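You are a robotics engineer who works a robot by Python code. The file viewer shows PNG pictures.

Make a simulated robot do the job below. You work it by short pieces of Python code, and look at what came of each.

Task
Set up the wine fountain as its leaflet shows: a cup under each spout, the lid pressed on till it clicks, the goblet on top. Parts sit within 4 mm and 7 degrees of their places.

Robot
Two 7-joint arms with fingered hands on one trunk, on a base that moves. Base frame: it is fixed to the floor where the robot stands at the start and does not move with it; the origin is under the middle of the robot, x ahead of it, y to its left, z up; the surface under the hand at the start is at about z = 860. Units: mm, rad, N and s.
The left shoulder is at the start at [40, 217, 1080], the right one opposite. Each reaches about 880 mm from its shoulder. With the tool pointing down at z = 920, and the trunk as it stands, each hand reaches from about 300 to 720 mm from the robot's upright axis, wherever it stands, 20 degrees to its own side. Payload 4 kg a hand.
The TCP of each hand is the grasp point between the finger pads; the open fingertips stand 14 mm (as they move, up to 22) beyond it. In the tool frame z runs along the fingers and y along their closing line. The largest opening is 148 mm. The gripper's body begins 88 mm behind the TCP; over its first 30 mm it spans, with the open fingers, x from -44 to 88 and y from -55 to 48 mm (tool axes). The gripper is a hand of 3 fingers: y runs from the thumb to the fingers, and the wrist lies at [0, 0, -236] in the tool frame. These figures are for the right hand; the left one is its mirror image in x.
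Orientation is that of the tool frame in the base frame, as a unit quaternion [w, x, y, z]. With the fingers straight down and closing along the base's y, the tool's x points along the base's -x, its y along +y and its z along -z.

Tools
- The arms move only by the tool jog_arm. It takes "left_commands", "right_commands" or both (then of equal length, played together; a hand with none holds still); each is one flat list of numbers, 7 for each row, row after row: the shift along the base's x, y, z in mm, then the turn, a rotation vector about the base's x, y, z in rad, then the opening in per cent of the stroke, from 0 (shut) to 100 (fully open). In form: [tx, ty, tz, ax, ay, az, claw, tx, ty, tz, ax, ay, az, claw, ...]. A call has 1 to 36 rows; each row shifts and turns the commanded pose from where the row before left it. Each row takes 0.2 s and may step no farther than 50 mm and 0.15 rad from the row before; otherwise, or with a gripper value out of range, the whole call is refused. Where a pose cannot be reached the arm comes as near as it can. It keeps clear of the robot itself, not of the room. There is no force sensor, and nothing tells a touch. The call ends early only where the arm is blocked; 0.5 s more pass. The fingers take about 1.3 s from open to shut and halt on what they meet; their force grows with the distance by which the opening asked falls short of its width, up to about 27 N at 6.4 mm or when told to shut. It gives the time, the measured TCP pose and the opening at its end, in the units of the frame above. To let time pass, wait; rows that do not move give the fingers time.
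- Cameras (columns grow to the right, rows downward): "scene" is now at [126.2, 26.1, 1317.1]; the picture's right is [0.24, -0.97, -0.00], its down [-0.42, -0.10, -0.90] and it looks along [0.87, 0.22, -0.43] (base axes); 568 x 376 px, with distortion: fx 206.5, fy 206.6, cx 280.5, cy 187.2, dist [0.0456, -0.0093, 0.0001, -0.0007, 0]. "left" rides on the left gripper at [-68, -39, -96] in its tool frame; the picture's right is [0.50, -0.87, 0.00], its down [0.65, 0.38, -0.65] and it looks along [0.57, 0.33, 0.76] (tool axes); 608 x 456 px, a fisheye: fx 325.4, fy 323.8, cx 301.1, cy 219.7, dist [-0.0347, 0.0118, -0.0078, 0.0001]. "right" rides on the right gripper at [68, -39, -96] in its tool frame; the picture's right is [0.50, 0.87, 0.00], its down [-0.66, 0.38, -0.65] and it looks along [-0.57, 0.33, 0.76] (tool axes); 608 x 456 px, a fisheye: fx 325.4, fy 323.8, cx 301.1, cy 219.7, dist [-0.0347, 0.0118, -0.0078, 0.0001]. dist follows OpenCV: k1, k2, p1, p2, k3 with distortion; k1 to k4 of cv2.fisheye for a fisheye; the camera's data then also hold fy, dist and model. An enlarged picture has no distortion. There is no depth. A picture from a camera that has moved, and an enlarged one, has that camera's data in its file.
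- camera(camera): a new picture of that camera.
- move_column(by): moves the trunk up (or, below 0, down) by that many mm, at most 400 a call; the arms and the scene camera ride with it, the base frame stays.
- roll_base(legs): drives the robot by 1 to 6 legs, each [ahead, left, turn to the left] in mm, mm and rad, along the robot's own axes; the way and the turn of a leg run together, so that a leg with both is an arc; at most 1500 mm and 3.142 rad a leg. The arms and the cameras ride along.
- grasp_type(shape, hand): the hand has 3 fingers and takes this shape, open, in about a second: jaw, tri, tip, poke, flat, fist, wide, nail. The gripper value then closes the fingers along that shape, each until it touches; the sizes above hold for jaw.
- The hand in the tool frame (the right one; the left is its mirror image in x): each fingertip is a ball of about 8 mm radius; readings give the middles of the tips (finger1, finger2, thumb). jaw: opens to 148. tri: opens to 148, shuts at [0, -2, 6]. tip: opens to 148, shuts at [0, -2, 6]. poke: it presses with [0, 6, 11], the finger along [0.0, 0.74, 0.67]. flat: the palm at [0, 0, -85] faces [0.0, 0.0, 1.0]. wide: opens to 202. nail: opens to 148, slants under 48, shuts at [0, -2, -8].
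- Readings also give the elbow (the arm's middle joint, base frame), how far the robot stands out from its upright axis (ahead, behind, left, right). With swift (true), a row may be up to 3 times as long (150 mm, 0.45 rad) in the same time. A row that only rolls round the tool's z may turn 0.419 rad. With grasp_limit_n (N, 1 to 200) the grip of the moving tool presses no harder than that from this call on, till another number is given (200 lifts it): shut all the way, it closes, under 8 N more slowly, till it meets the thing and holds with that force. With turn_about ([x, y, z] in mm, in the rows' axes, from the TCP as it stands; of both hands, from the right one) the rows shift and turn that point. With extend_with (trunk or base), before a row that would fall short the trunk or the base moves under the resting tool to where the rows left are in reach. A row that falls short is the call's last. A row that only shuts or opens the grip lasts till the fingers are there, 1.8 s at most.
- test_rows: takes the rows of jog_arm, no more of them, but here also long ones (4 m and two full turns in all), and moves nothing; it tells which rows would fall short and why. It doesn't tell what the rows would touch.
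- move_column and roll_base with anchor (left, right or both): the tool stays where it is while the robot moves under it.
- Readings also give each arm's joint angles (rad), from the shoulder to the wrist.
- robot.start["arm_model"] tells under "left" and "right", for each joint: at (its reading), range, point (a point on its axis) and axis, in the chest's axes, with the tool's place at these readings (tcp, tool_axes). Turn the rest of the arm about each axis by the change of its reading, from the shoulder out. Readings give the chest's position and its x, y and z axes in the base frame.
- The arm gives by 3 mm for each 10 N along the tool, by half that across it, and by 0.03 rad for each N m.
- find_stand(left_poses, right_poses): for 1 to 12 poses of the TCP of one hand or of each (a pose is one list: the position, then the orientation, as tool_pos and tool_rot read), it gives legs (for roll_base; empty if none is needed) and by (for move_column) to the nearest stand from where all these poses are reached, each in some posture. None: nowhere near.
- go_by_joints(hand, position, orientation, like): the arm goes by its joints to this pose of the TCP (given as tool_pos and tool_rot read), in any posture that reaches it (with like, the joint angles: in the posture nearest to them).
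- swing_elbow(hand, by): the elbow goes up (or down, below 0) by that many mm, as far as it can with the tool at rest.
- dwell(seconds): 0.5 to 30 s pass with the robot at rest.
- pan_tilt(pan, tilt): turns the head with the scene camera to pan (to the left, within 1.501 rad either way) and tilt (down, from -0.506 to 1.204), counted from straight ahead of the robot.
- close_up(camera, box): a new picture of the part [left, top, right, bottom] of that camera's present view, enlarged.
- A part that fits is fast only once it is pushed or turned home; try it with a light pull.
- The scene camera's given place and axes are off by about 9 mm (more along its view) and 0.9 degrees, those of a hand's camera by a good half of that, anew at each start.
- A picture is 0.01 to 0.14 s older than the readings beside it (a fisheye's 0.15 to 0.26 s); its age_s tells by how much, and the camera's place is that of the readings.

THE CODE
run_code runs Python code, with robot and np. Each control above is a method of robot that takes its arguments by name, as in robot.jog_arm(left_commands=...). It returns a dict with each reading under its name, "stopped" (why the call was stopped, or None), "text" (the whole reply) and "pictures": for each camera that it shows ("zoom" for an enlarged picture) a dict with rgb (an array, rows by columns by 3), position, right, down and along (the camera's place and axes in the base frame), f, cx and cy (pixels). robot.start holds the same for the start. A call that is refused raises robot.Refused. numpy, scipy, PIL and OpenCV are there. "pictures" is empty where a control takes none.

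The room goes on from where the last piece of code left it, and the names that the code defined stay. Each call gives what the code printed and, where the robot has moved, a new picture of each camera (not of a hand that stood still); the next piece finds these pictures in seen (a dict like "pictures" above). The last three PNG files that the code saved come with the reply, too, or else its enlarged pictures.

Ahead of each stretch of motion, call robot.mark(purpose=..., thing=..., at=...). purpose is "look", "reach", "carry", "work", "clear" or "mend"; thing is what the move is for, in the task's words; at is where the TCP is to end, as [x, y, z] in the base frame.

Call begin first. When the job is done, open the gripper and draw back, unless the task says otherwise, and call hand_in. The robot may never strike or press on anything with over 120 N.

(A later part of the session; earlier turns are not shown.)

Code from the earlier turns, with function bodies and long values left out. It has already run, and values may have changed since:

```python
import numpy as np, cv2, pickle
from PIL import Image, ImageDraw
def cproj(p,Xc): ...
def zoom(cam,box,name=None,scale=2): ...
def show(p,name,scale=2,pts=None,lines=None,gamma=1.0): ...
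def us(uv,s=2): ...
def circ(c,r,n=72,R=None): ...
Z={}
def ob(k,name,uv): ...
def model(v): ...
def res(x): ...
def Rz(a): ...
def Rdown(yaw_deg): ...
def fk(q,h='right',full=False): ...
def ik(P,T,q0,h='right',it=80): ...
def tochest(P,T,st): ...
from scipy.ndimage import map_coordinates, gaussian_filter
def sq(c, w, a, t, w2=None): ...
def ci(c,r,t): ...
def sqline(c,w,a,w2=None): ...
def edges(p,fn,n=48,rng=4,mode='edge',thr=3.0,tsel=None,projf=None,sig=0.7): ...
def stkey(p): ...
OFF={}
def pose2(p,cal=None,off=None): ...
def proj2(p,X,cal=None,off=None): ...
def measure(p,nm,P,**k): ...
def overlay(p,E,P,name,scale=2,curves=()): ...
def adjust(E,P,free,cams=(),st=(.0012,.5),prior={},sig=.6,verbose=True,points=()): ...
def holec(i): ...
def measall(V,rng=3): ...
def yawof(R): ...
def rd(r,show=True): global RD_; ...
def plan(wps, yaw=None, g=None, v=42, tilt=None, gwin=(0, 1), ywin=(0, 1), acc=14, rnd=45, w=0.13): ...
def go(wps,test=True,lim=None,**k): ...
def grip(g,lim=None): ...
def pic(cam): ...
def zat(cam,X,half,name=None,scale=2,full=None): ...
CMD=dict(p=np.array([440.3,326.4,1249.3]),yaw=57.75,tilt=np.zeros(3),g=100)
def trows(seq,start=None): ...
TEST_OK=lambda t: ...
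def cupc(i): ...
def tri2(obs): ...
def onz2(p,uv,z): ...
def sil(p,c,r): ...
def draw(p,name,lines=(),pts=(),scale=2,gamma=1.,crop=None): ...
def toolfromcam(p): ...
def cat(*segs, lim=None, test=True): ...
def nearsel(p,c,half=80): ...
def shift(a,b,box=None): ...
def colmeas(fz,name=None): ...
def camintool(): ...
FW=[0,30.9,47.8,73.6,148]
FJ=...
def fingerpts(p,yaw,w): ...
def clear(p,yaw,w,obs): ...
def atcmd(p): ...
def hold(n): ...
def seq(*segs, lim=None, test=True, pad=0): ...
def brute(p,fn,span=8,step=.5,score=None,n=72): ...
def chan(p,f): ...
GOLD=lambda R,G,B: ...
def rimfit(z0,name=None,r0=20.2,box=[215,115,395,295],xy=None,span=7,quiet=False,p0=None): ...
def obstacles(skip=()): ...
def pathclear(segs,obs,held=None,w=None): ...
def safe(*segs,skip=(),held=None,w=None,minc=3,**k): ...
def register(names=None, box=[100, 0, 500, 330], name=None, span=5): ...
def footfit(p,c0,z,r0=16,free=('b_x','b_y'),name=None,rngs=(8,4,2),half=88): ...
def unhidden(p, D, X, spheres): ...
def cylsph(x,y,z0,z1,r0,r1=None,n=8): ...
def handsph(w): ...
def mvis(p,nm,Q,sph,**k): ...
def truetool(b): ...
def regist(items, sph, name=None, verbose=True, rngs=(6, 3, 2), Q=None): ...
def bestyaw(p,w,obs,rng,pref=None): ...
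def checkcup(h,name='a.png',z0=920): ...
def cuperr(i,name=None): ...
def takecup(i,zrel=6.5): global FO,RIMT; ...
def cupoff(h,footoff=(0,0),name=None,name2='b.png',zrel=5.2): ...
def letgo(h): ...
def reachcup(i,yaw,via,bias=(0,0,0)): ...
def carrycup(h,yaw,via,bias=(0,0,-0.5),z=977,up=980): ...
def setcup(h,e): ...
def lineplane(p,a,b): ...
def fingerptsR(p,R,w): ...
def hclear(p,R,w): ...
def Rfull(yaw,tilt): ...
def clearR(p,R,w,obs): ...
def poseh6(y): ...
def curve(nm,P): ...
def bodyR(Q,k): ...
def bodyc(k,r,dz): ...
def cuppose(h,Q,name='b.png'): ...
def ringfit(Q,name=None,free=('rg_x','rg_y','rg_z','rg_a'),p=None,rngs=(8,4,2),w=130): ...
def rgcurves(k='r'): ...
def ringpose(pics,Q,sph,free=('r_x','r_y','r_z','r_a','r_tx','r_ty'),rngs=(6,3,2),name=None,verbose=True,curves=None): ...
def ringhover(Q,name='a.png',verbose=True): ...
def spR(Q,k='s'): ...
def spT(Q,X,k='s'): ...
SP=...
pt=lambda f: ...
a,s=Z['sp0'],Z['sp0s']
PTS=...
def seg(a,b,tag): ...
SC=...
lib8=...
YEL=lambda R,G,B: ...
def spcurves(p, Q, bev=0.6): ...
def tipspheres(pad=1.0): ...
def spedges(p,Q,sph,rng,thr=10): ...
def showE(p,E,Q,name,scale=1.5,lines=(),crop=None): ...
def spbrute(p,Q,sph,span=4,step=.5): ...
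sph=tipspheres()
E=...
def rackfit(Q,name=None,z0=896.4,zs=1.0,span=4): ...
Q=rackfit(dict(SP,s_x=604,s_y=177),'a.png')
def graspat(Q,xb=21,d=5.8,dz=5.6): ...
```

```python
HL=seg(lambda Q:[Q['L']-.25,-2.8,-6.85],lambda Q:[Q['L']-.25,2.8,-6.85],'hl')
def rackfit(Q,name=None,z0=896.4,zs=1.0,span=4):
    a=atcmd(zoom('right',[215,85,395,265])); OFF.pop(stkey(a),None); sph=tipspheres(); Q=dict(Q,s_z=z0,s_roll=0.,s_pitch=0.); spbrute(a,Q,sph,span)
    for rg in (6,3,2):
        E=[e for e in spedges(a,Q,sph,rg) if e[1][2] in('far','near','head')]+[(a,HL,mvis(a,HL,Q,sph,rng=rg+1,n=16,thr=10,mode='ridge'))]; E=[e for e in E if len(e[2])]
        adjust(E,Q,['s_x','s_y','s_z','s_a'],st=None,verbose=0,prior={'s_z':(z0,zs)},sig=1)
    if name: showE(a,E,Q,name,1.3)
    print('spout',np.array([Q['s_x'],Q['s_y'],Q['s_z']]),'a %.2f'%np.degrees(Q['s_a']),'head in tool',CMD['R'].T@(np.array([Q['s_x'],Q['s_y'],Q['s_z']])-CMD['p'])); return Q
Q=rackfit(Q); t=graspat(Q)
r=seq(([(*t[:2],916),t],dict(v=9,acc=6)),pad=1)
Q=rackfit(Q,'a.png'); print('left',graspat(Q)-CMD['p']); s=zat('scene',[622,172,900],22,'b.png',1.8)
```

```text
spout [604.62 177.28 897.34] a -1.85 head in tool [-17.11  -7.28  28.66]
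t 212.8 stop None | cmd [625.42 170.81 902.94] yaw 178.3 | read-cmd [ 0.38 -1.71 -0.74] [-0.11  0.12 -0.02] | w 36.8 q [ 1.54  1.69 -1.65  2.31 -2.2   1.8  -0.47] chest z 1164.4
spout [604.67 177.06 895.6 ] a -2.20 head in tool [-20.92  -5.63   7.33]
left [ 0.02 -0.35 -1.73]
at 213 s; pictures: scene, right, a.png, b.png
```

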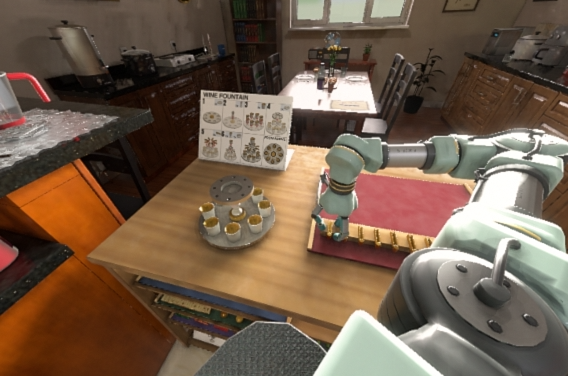

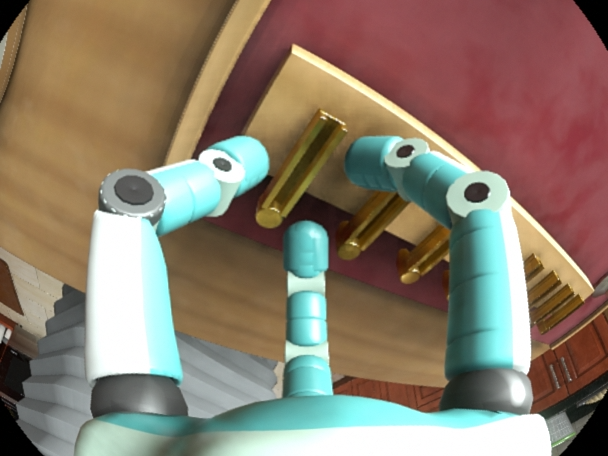

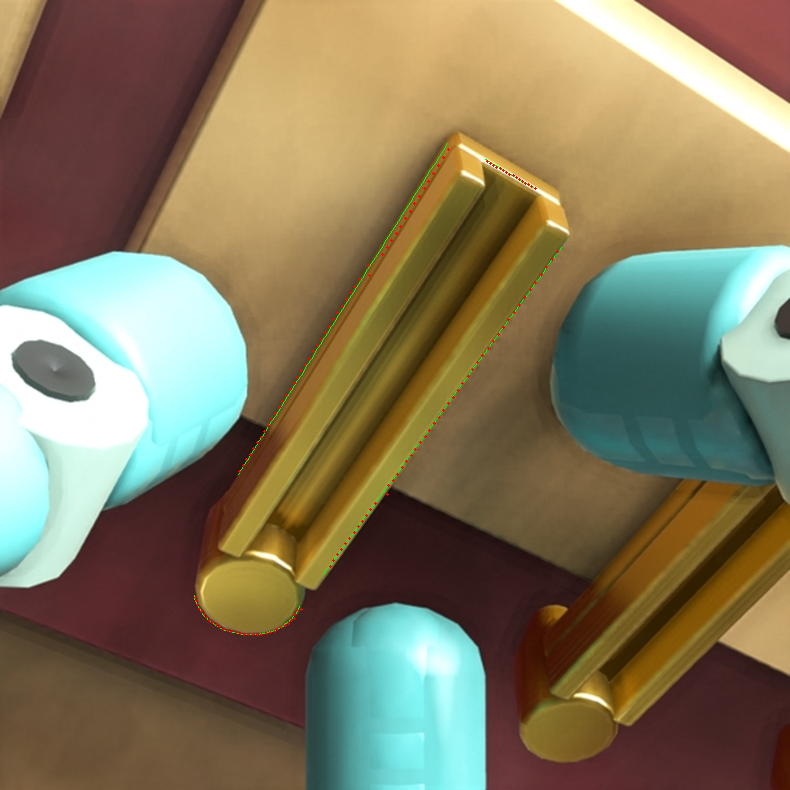

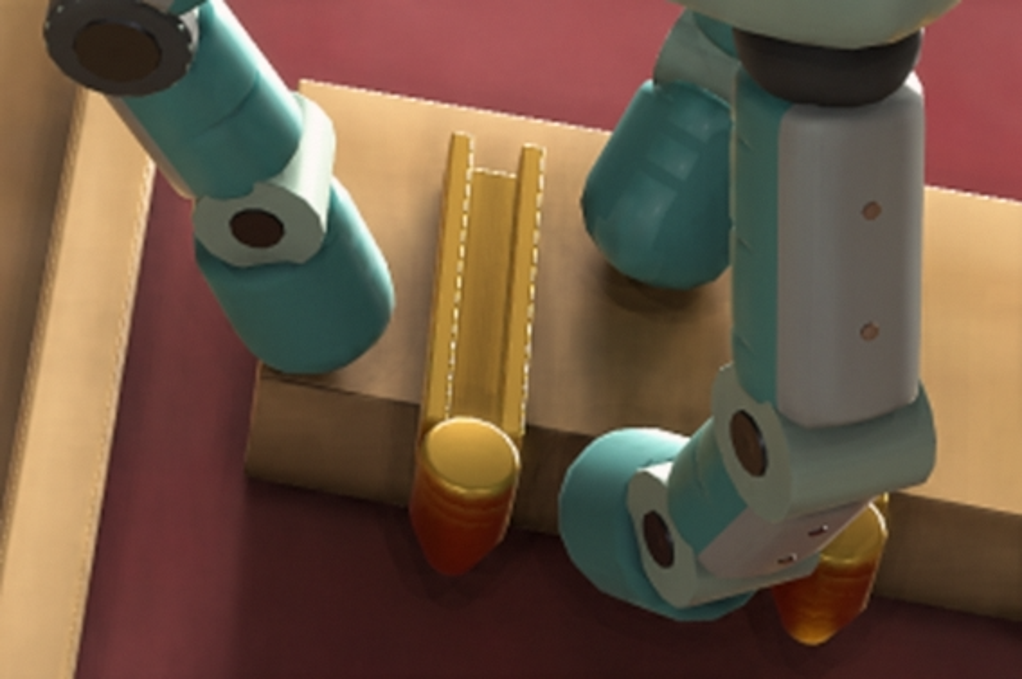

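```python
r=seq(([CMD['p']+[0,0,-2.1]],dict(v=3,acc=3,g=22)),('g',0),lim=8); print(r['right_fingertips'])
Q=rackfit(Q,'a.png',z0=895.6,span=2); s=zat('scene',[622,172,900],22,'b.png',1.8)
```

```text
t 214.4 stop None | cmd [625.42 170.81 900.84] yaw 178.3 | read-cmd [ 1.58 -1.01  0.86] [-0.12 -0.11 -0.13] | w 22.9 q [ 1.54  1.69 -1.64  2.31 -2.21  1.8  -0.47] chest z 1164.5
[[15.3, 8.7, 5.8], [-12.7, 6.2, 6.2], [-0.4, -24.2, 5.8]]
spout [604.51 176.35 895.75] a -1.02 head in tool [-21.06  -4.91   5.09]
at 214 s; pictures: scene, right, a.png, b.png
```

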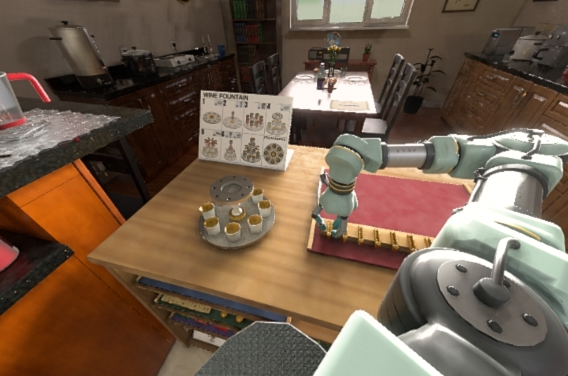

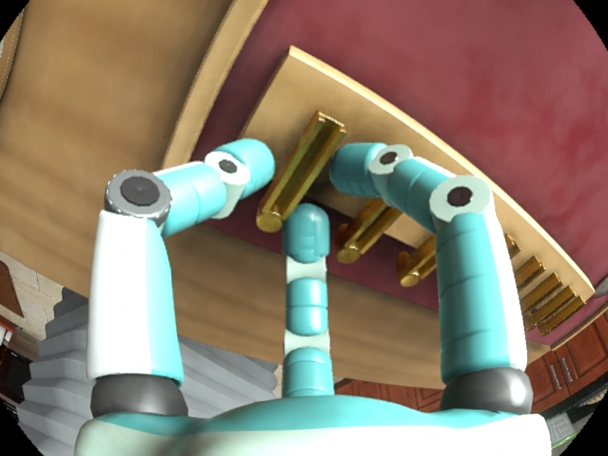

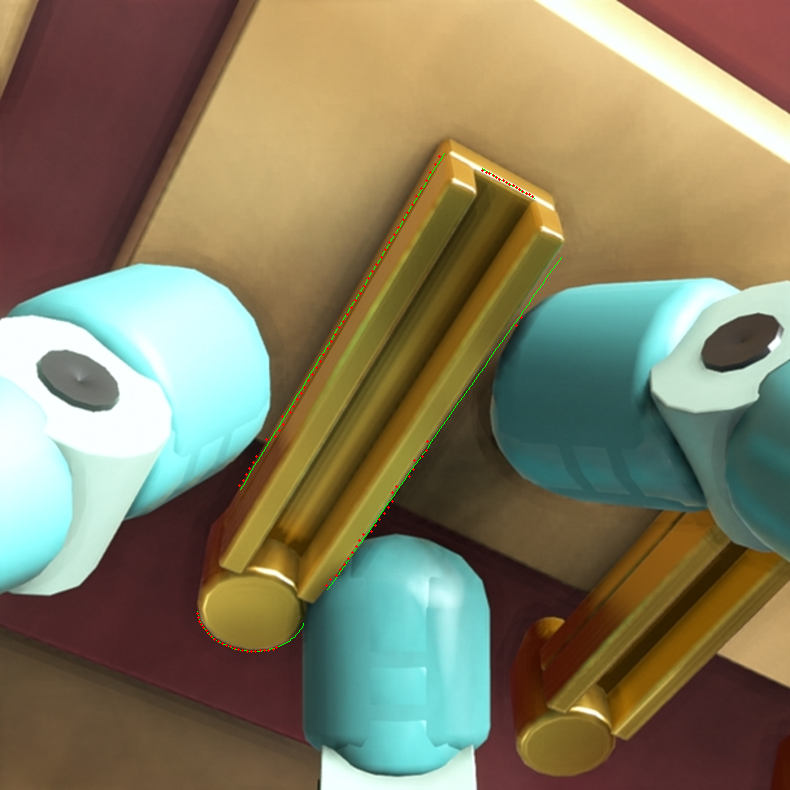

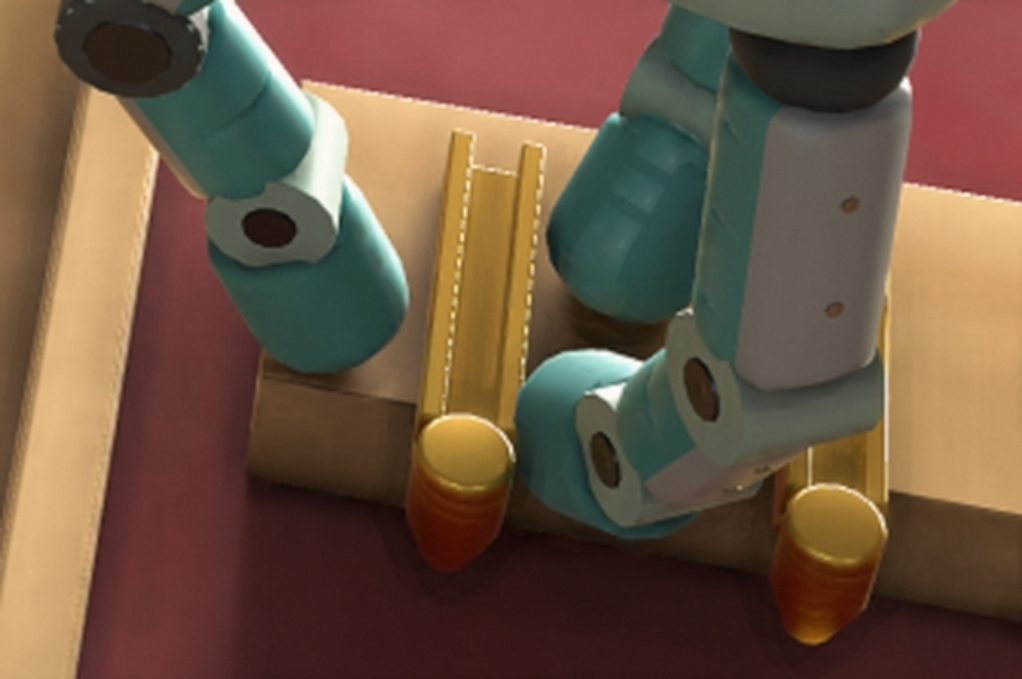

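```python
import inspect, time
a=pic('right'); show(a,'a.png',1.6)
b=zoom('right',[215,85,395,265],'b.png',1.3)
s=zat('scene',[625,172,895],28,'c.png',1.5)
print({k:v for k,v in RD_.items() if k not in('text','pictures')})
```

```text
{'stopped': None, 'clock': 214.4, 'left_tool_pos': [46.3, 800.1, 1201.2], 'left_tool_rot': [-0.001, -0.484, 0.875, -0.001], 'left_gripper_width': 147.9, 'left_shape': 'jaw', 'left_fingertips': [[-71.5, 41.0, 6.4], [70.9, 41.1, 6.5], [0.4, -82.4, 5.8]], 'left_joint angles': [2.347, 0.812, -2.014, 1.281, -2.002, 2.363, -2.037], 'left_elbow': [-159.2, 628.4, 1345.4], 'right_tool_pos': [627.0, 169.8, 901.7], 'right_tool_rot': [0.001, 1.0, -0.016, 0.001], 'right_gripper_width': 22.9, 'right_shape': 'jaw', 'right_fingertips': [[15.3, 8.7, 5.8], [-12.7, 6.2, 6.2], [-0.4, -24.2, 5.8]], 'right_joint angles': [1.541, 1.689, -1.644, 2.313, -2.208, 1.801, -0.468], 'right_elbow': [611.6, -110.6, 1162.7], "right joints allow a turn about the tool's z of": [3.491, -2.443], 'trunk travel left (down, up)': [-340.0, 166.0], 'robot x, y, heading': [105.8, 172.8, 1.01], 'stands out': [591.0, 276.0, 537.0, 651.0], 'chest position': [105.3, 179.2, 1164.5], 'chest axes': [[0.5321, 0.8467, -0.0024], [-0.8467, 0.5321, 0.0003], [0.0016, 0.0019, 1.0]], 'head pan, tilt': [-0.78, 0.682]}
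at 214 s; pictures: a.png, b.png, c.png
```

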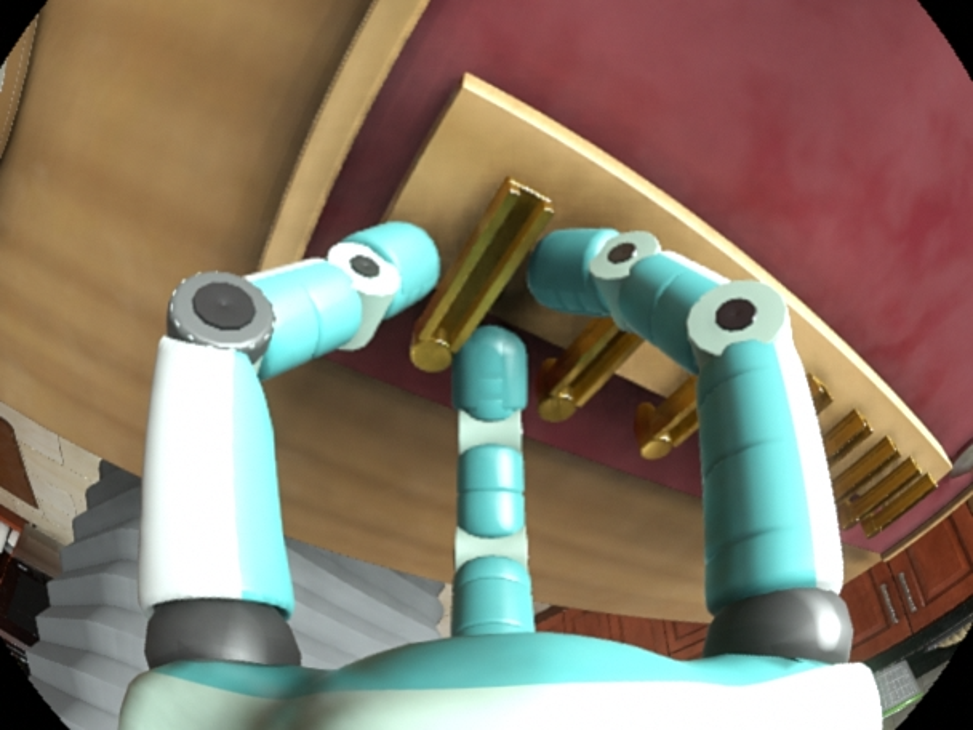

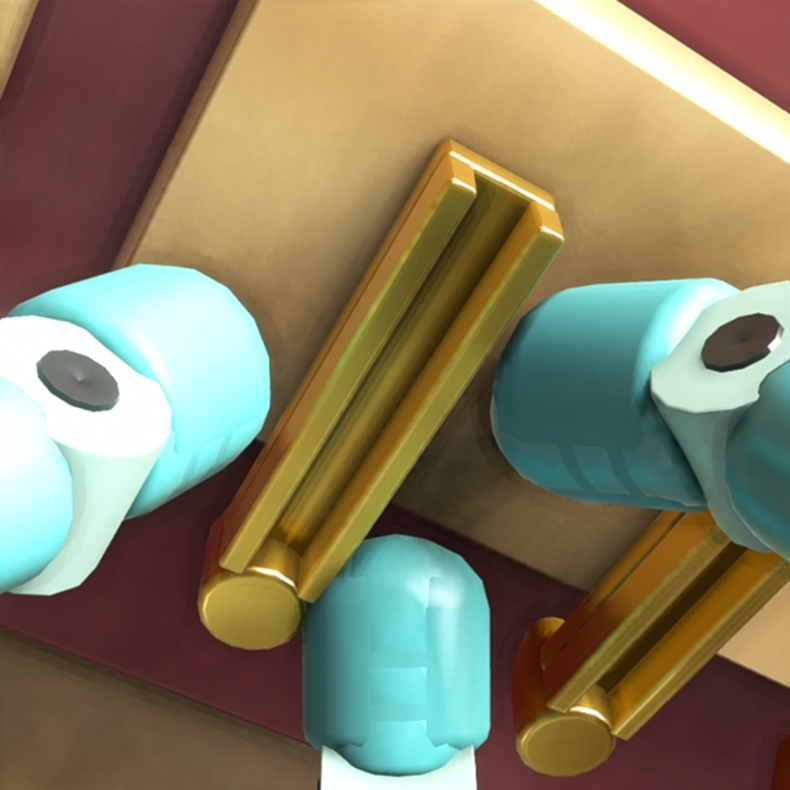

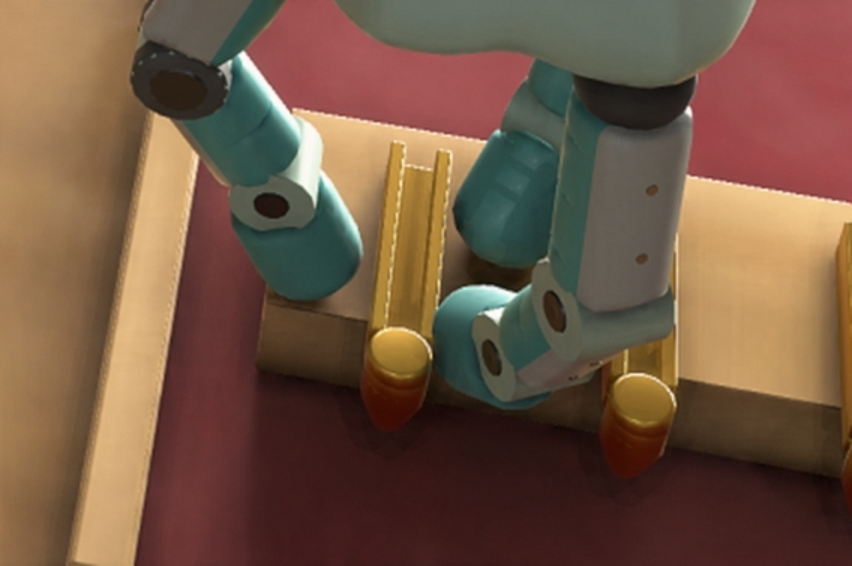

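```python
tgt=CMD['p']+[0,0,1.5]
robot.mark(purpose='mend',thing='spout',at=tgt.tolist())
seq(([tgt],dict(g=22,v=20)),pad=2)
Q=rackfit(Q,'a.png')
print(RD_['right_fingertips'])
s=zat('scene',[625,172,895],28,'c.png',1.5)
```

```text
t 215.7 stop None | cmd [625.42 170.81 902.34] yaw 178.3 | read-cmd [ 1.08 -0.21 -0.24] [-0.11  0.   -0.02] | w 31.7 q [ 1.54  1.69 -1.65  2.31 -2.2   1.8  -0.47] chest z 1164.5
spout [601.31 174.37 895.46] a -1.47 head in tool [-24.2   -2.84   6.88]
[[18.7, 10.5, 5.3], [-20.2, 11.6, 4.7], [0.9, -22.6, 5.9]]
at 216 s; pictures: scene, right, a.png, c.png
```

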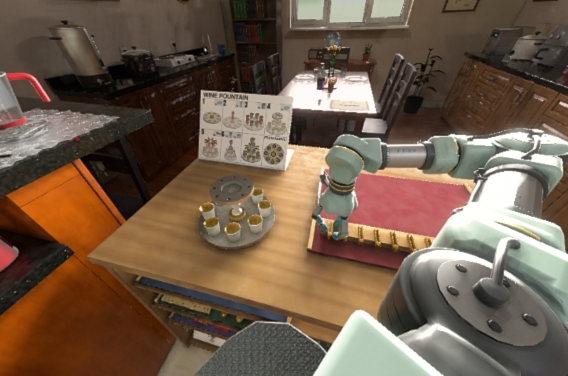

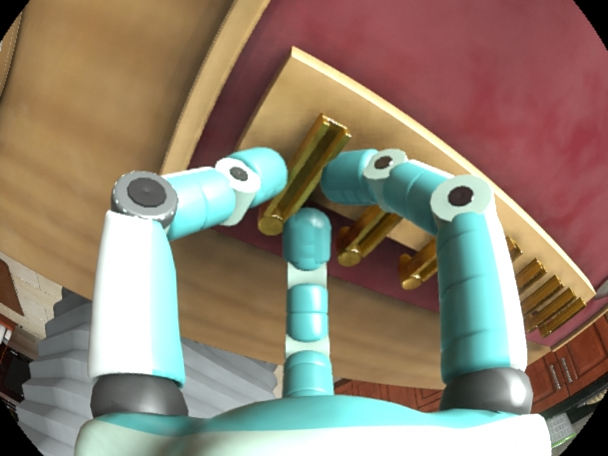

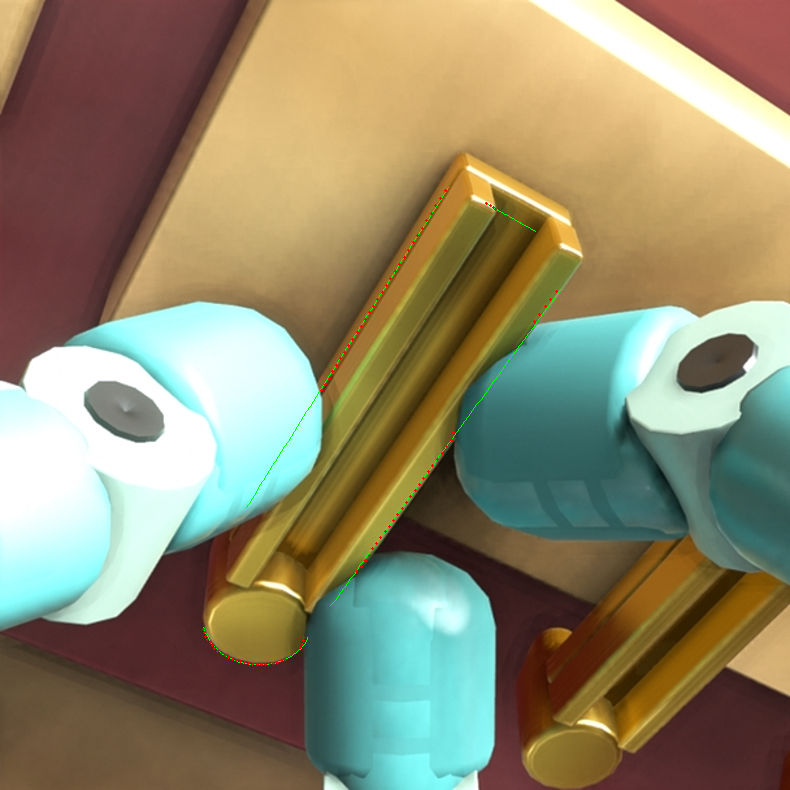

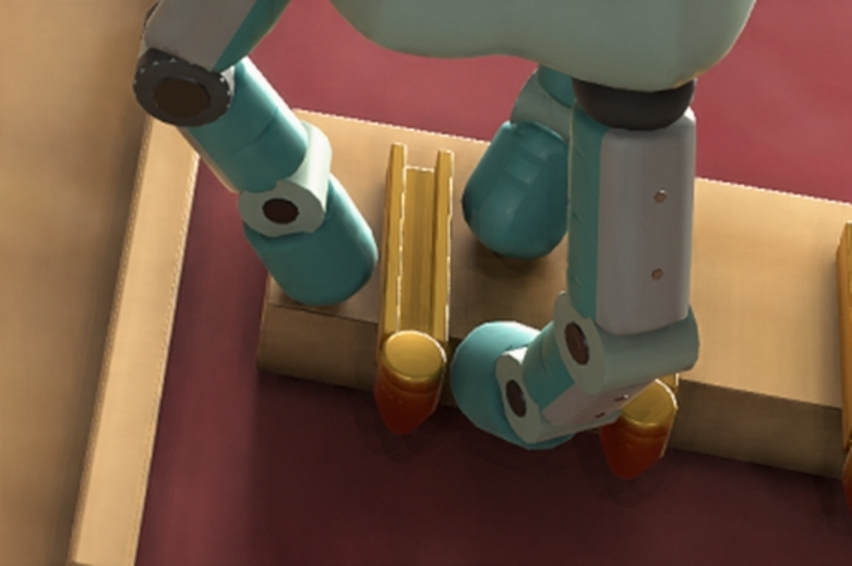

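```python
r=robot.camera(camera='right'); print({k:v for k,v in r.items() if k not in('pictures',)})
a=atcmd(zoom('right',[215,85,395,265])); OFF.pop(stkey(a),None)
def ball(p,c,r):
    R,C=pose2(p); d=c-C; d/=np.linalg.norm(d); u=np.cross(d,[0,0,1.]); u/=np.linalg.norm(u); v=np.cross(d,u)
    t=np.linspace(0,2*np.pi,40); return c+r*(np.cos(t)[:,None]*u+np.sin(t)[:,None]*v)
T=[CMD['p']+CMD['R']@np.array(t) for t in RD_['right_fingertips']]
draw(a,'a.png',lines=[ball(a,t,8) for t in T],scale=1.3)
s=zat('scene',[625,172,895],28)
draw(s,'c.png',lines=[ball(s,t,8) for t in T],scale=1.5)
```

```text
{'stopped': None, 'text': 'taken', 'taken': ''}
at 216 s; pictures: a.png, c.png
```

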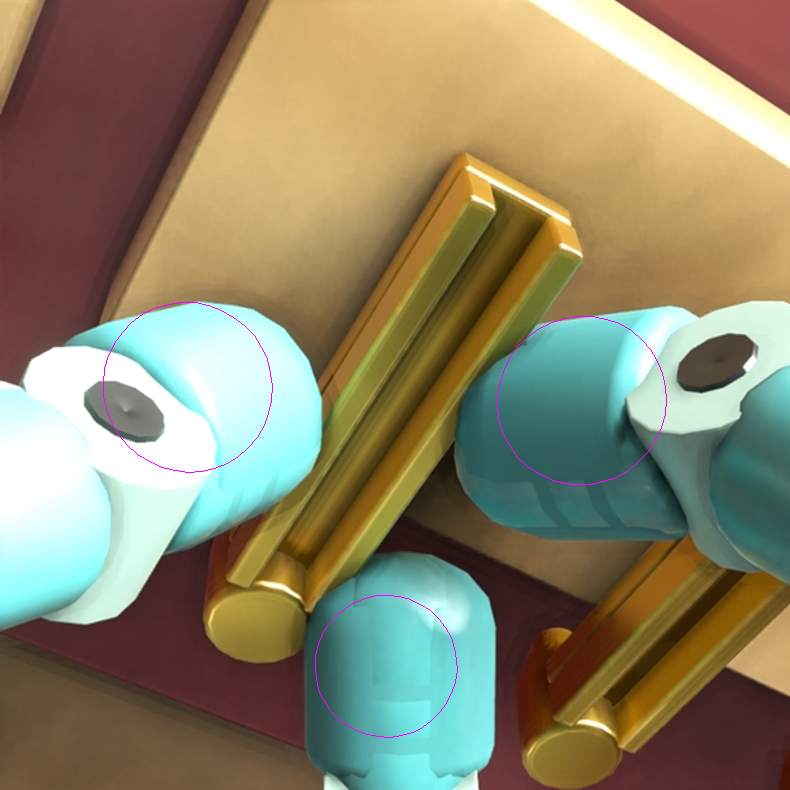

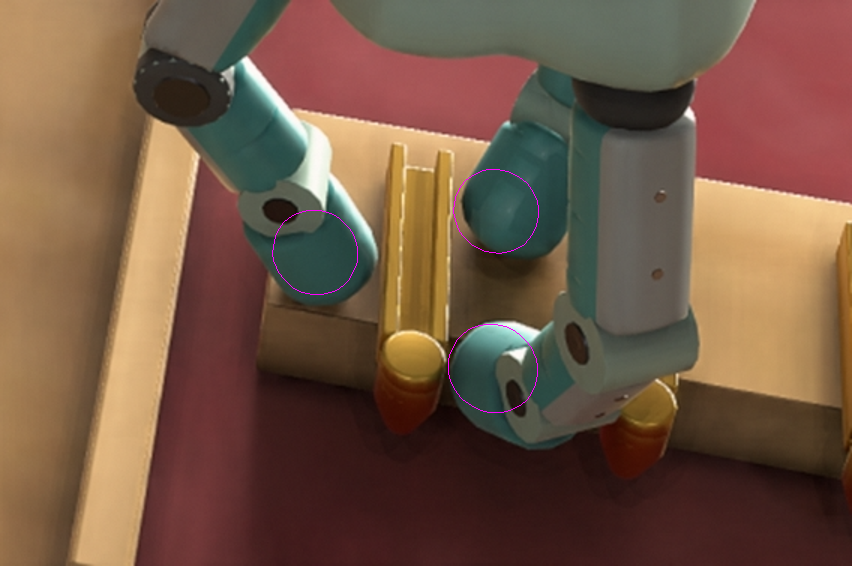

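```python
print({k:v for k,v in a.items() if k!='rgb'})
r=robot.dwell(seconds=0.5); rd(r); print(RD_['right_fingertips'])
a=atcmd(zoom('right',[215,85,395,265])); OFF.pop(stkey(a),None)
T=[CMD['p']+CMD['R']@np.array(t) for t in RD_['right_fingertips']]
draw(a,'a.png',lines=[ball(a,t,8) for t in T],scale=1.3)
s=zat('scene',[625,172,895],28)
draw(s,'c.png',lines=[ball(s,t,8) for t in T],scale=1.5)
```

```text
{'position': array([694.54, 207.77, 998.34]), 'right': array([ 0.47, -0.88, -0.  ]), 'down': array([-0.67, -0.36,  0.65]), 'along': array([-0.57, -0.31, -0.76]), 'f': 997.0, 'cx': 289.8, 'cy': 460.6, 'age_s': 0.22, 'cam': 'right'}
t 216.2 stop None | cmd [625.42 170.81 902.34] yaw 178.3 | read-cmd [ 0.88 -1.01  0.26] [-0.11  0.   -0.02] | w 33.3 q [ 1.54  1.69 -1.64  2.31 -2.2   1.8  -0.47] chest z 1165.3
[[21.1, 12.5, 6.0], [-21.4, 11.4, 5.9], [0.5, -23.5, 5.9]]
at 216 s; pictures: scene, a.png, c.png
```

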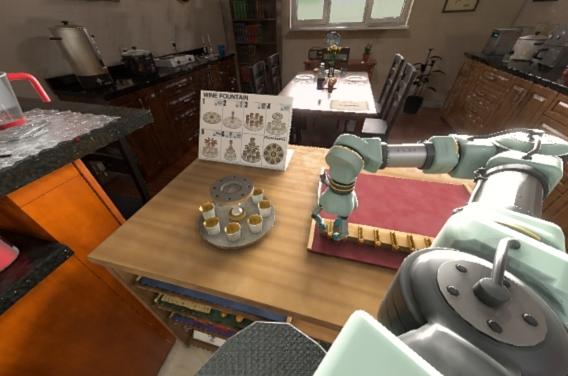

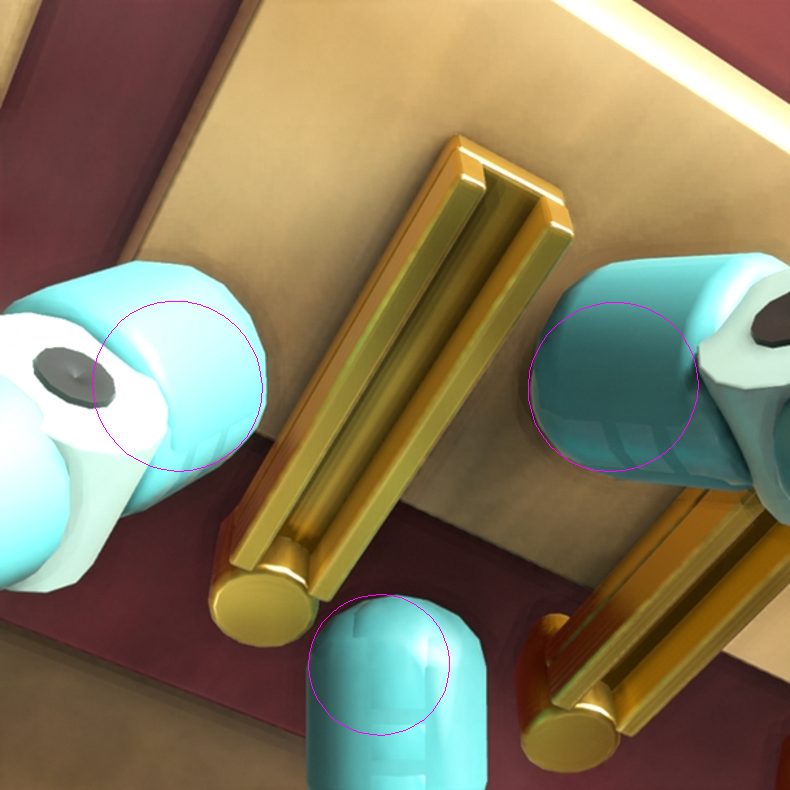

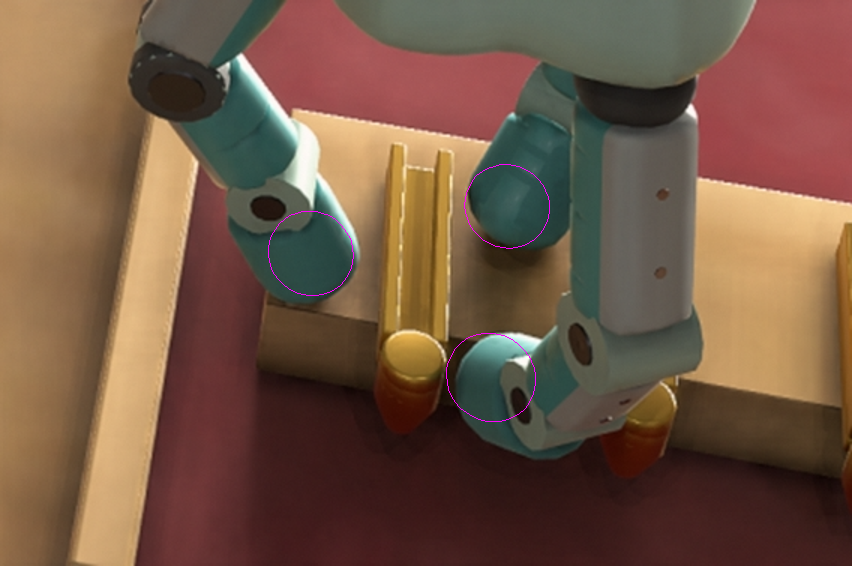

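```python
Q=rackfit(Q,'a.png'); Q=rackfit(Q,'a.png',zs=3)
```

```text
spout [605.31 175.56 897.21] a 0.15 head in tool [-20.24  -4.16   5.12]
spout [605.3  175.5  897.21] a 0.28 head in tool [-20.25  -4.1    5.13]
at 216 s; pictures: a.png
```

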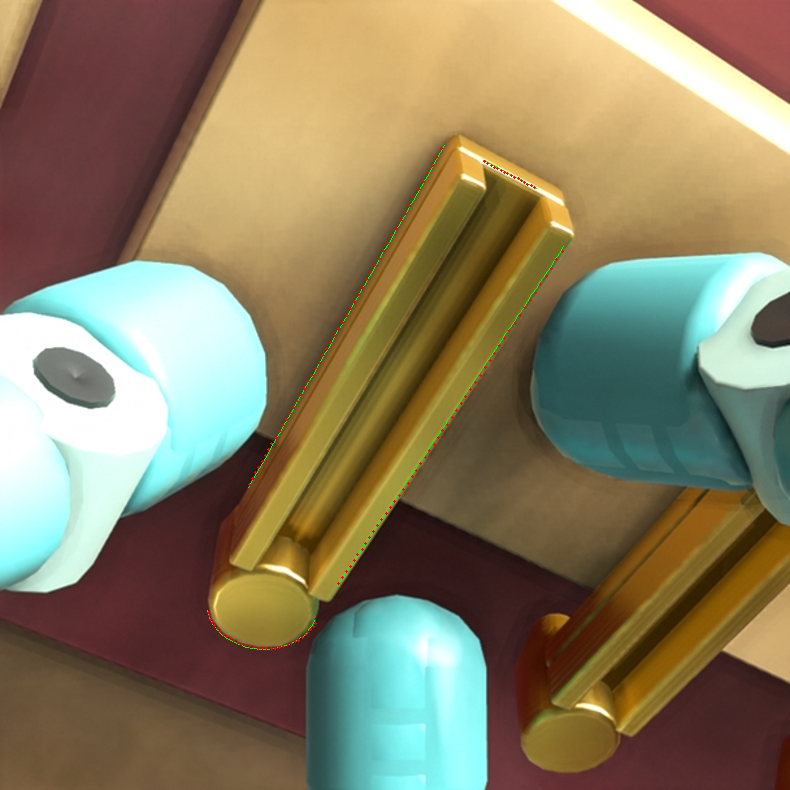

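```python
tgt=CMD['p']+[0,0,1.2]
robot.mark(purpose='reach',thing='spout',at=tgt.tolist())
seq(([tgt],dict(v=20)),('wait',1),('g',0),('wait',3),lim=10)
print(RD_['right_fingertips'])
Q=rackfit(Q,'a.png',zs=3)
s=zat('scene',[625,172,895],28,'c.png',1.5)
```

```text
t 218.1 stop None | cmd [625.42 170.81 903.54] yaw 178.3 | read-cmd [ 1.08 -0.81  0.36] [-0.11  0.12 -0.02] | w 13.6 q [ 1.54  1.69 -1.64  2.31 -2.2   1.8  -0.47] chest z 1165.2
[[9.1, 5.4, 4.9], [-10.2, 6.4, 7.0], [0.2, -18.6, 6.1]]
spout [602.61 175.75 894.19] a -1.78 head in tool [-22.95  -4.26   9.35]
at 218 s; pictures: scene, right, a.png, c.png
```

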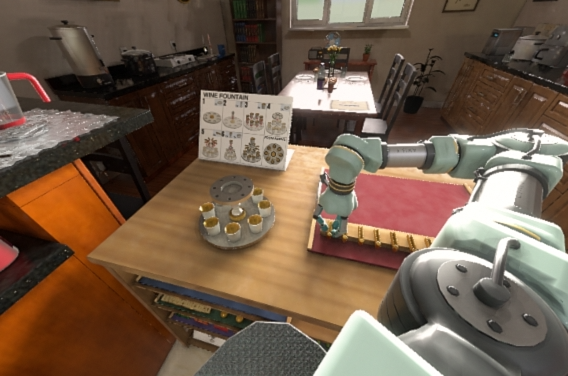

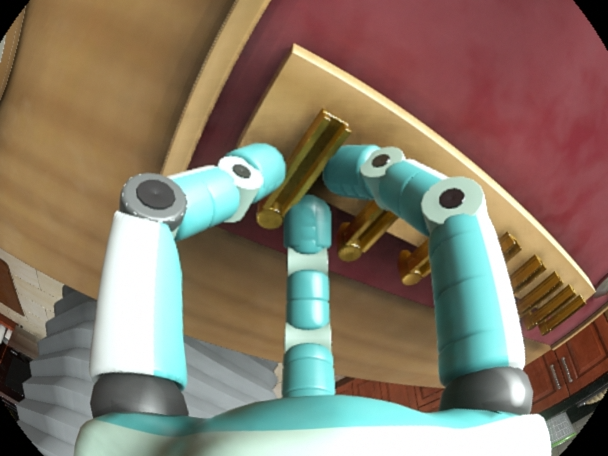

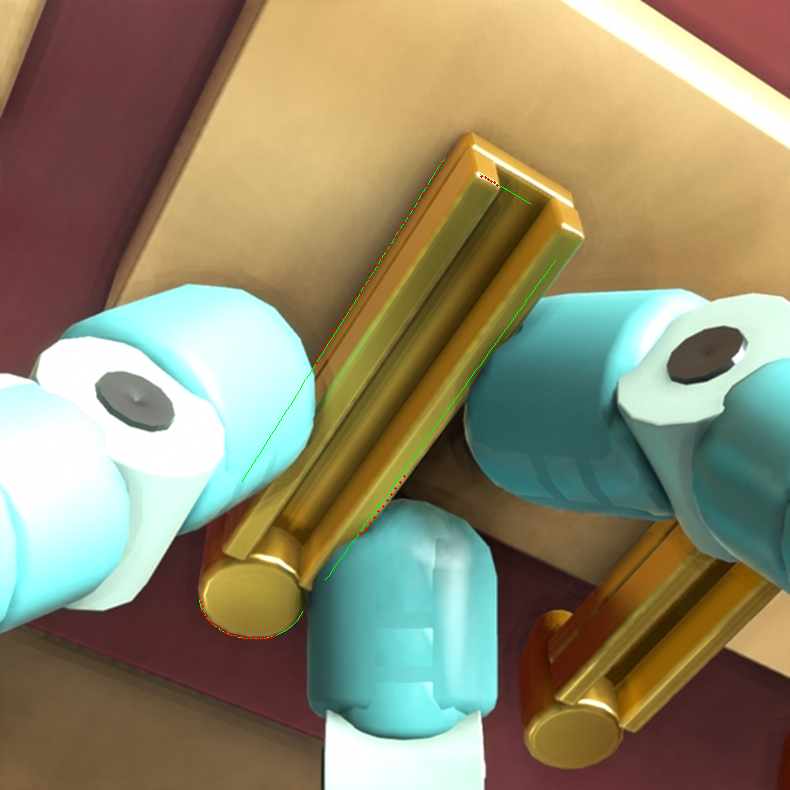

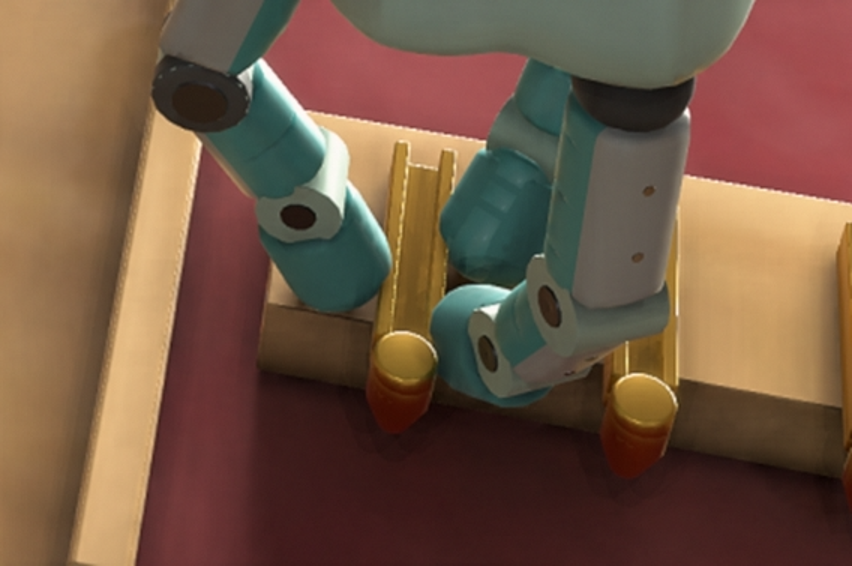

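```python
Q.update(s_x=605.3,s_y=175.5,s_z=897.2,s_a=np.radians(-2))
Q=rackfit(Q,'a.png',z0=897.2,zs=1.5,span=3)
print([ (c[2:]) for c in spcurves(a,Q)])
import dis
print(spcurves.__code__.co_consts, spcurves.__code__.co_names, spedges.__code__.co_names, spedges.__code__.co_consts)
```

```text
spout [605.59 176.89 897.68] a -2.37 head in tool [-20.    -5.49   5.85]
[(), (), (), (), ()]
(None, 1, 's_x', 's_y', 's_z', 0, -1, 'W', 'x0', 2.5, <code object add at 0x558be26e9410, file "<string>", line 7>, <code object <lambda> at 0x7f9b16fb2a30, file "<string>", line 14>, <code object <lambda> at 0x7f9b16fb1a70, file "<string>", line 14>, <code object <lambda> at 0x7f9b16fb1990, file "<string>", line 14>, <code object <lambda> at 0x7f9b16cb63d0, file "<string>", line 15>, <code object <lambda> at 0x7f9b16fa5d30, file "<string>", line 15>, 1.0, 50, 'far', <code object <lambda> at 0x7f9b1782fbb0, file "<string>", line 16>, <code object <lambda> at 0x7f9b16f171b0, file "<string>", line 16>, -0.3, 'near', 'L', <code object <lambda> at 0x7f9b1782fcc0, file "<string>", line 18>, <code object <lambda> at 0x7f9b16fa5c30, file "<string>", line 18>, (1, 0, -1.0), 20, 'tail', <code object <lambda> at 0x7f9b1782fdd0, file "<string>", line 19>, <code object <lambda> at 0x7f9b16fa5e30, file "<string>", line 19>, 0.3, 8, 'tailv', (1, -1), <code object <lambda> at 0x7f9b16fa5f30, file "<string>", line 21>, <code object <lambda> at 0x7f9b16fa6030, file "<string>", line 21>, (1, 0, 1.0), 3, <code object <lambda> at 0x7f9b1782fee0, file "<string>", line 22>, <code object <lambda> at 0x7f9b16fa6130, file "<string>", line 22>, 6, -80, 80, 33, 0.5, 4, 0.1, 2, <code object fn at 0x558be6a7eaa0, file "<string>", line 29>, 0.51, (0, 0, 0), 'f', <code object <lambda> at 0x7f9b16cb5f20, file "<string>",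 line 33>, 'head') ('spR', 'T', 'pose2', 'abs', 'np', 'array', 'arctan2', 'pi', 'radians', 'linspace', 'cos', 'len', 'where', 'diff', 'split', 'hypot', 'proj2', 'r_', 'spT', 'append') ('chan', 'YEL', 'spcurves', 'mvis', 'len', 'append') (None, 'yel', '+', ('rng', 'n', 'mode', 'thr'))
at 218 s; pictures: a.png
```

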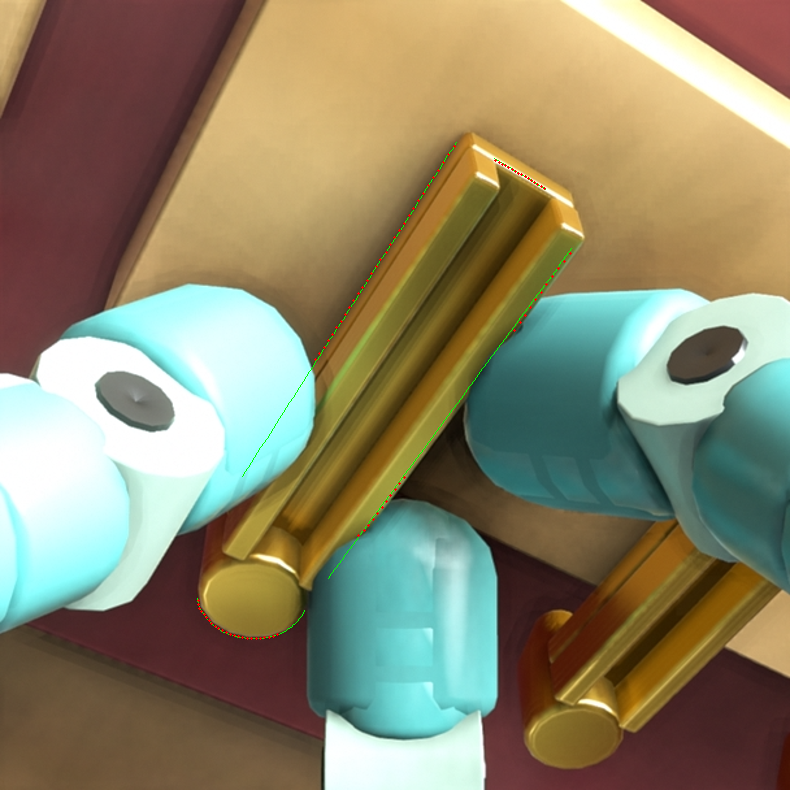

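```python
Qrack=dict(Q); CMDrack=dict(CMD)
robot.mark(purpose='carry',thing='spout',at=[659,403,1000])
seq(([CMD['p']+[0,0,30]],dict(v=40)),pad=3)
print(RD_['right_fingertips'])
a=atcmd(zoom('right',[215,45,395,265],'a.png',1.2)); Z['sp0lift']=a
s=zat('scene',[625,172,905],32,'c.png',1.5); Z['sp0liftS']=s
```

```text
t 219.5 stop None | cmd [625.42 170.81 933.54] yaw 178.3 | read-cmd [ 0.38 -1.51  0.66] [-0.11  0.   -0.02] | w 14.1 q [ 1.57  1.7  -1.55  2.32 -2.18  1.93 -0.54] chest z 1165.3
[[6.3, 4.8, 4.3], [-6.4, 4.9, 4.3], [0.2, -18.6, 6.1]]
at 220 s; pictures: scene, right, a.png, c.png
```

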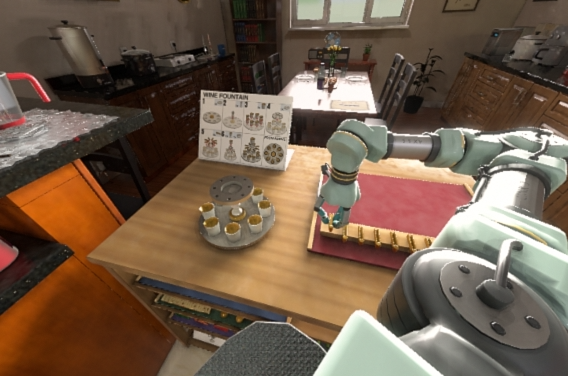

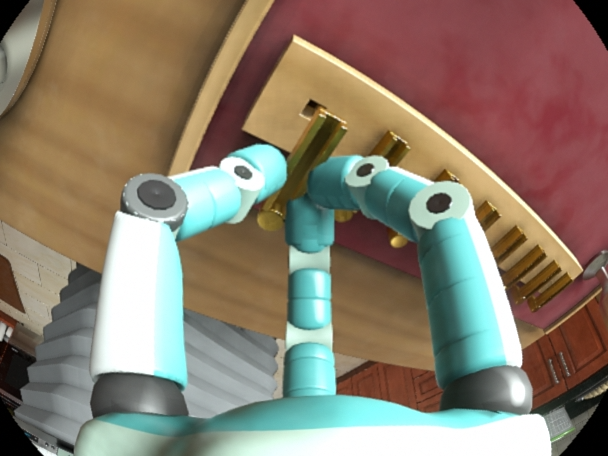

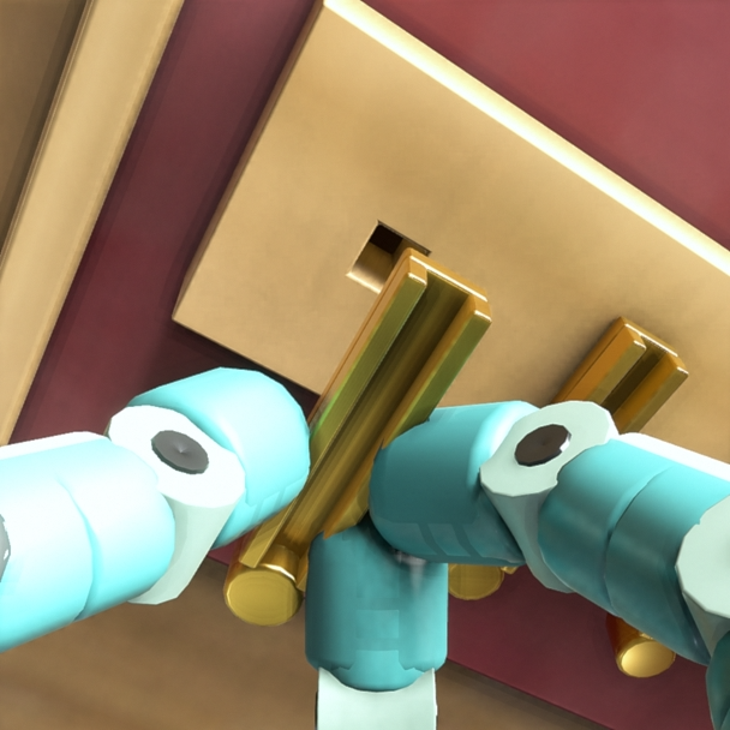

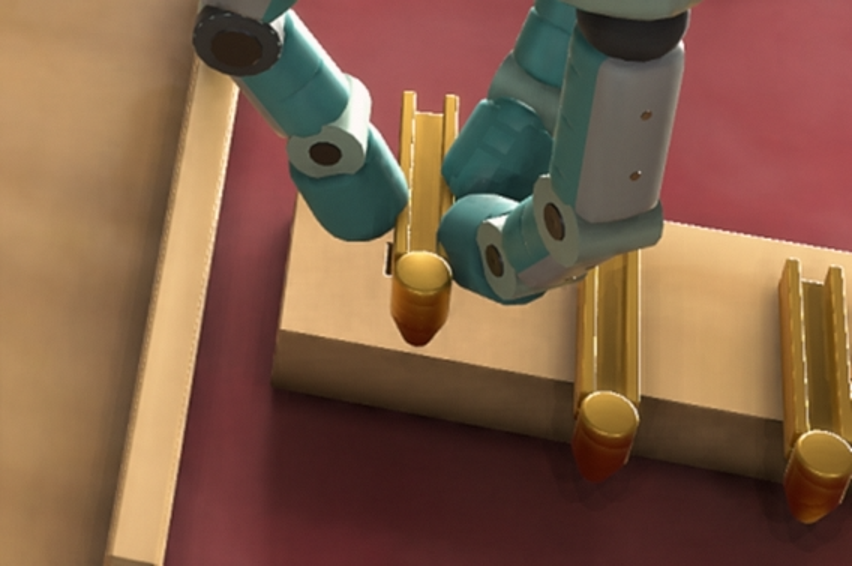

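```python
t1=atcmd(zoom('right',[280,85,370,175],'a.png',1.4)); t2=atcmd(zoom('right',[240,165,320,245],'b.png',1.4)); Z['t1']=t1; Z['t2']=t2
print(t1['rgb'].shape,t1['f'],t2['rgb'].shape,t2['f'])
ls=pic('left'); show(ls,'c.png',1.3)
```

```text
(608, 608, 3) 1938.6 (608, 608, 3) 2268.1
at 220 s; pictures: a.png, b.png, c.png
```

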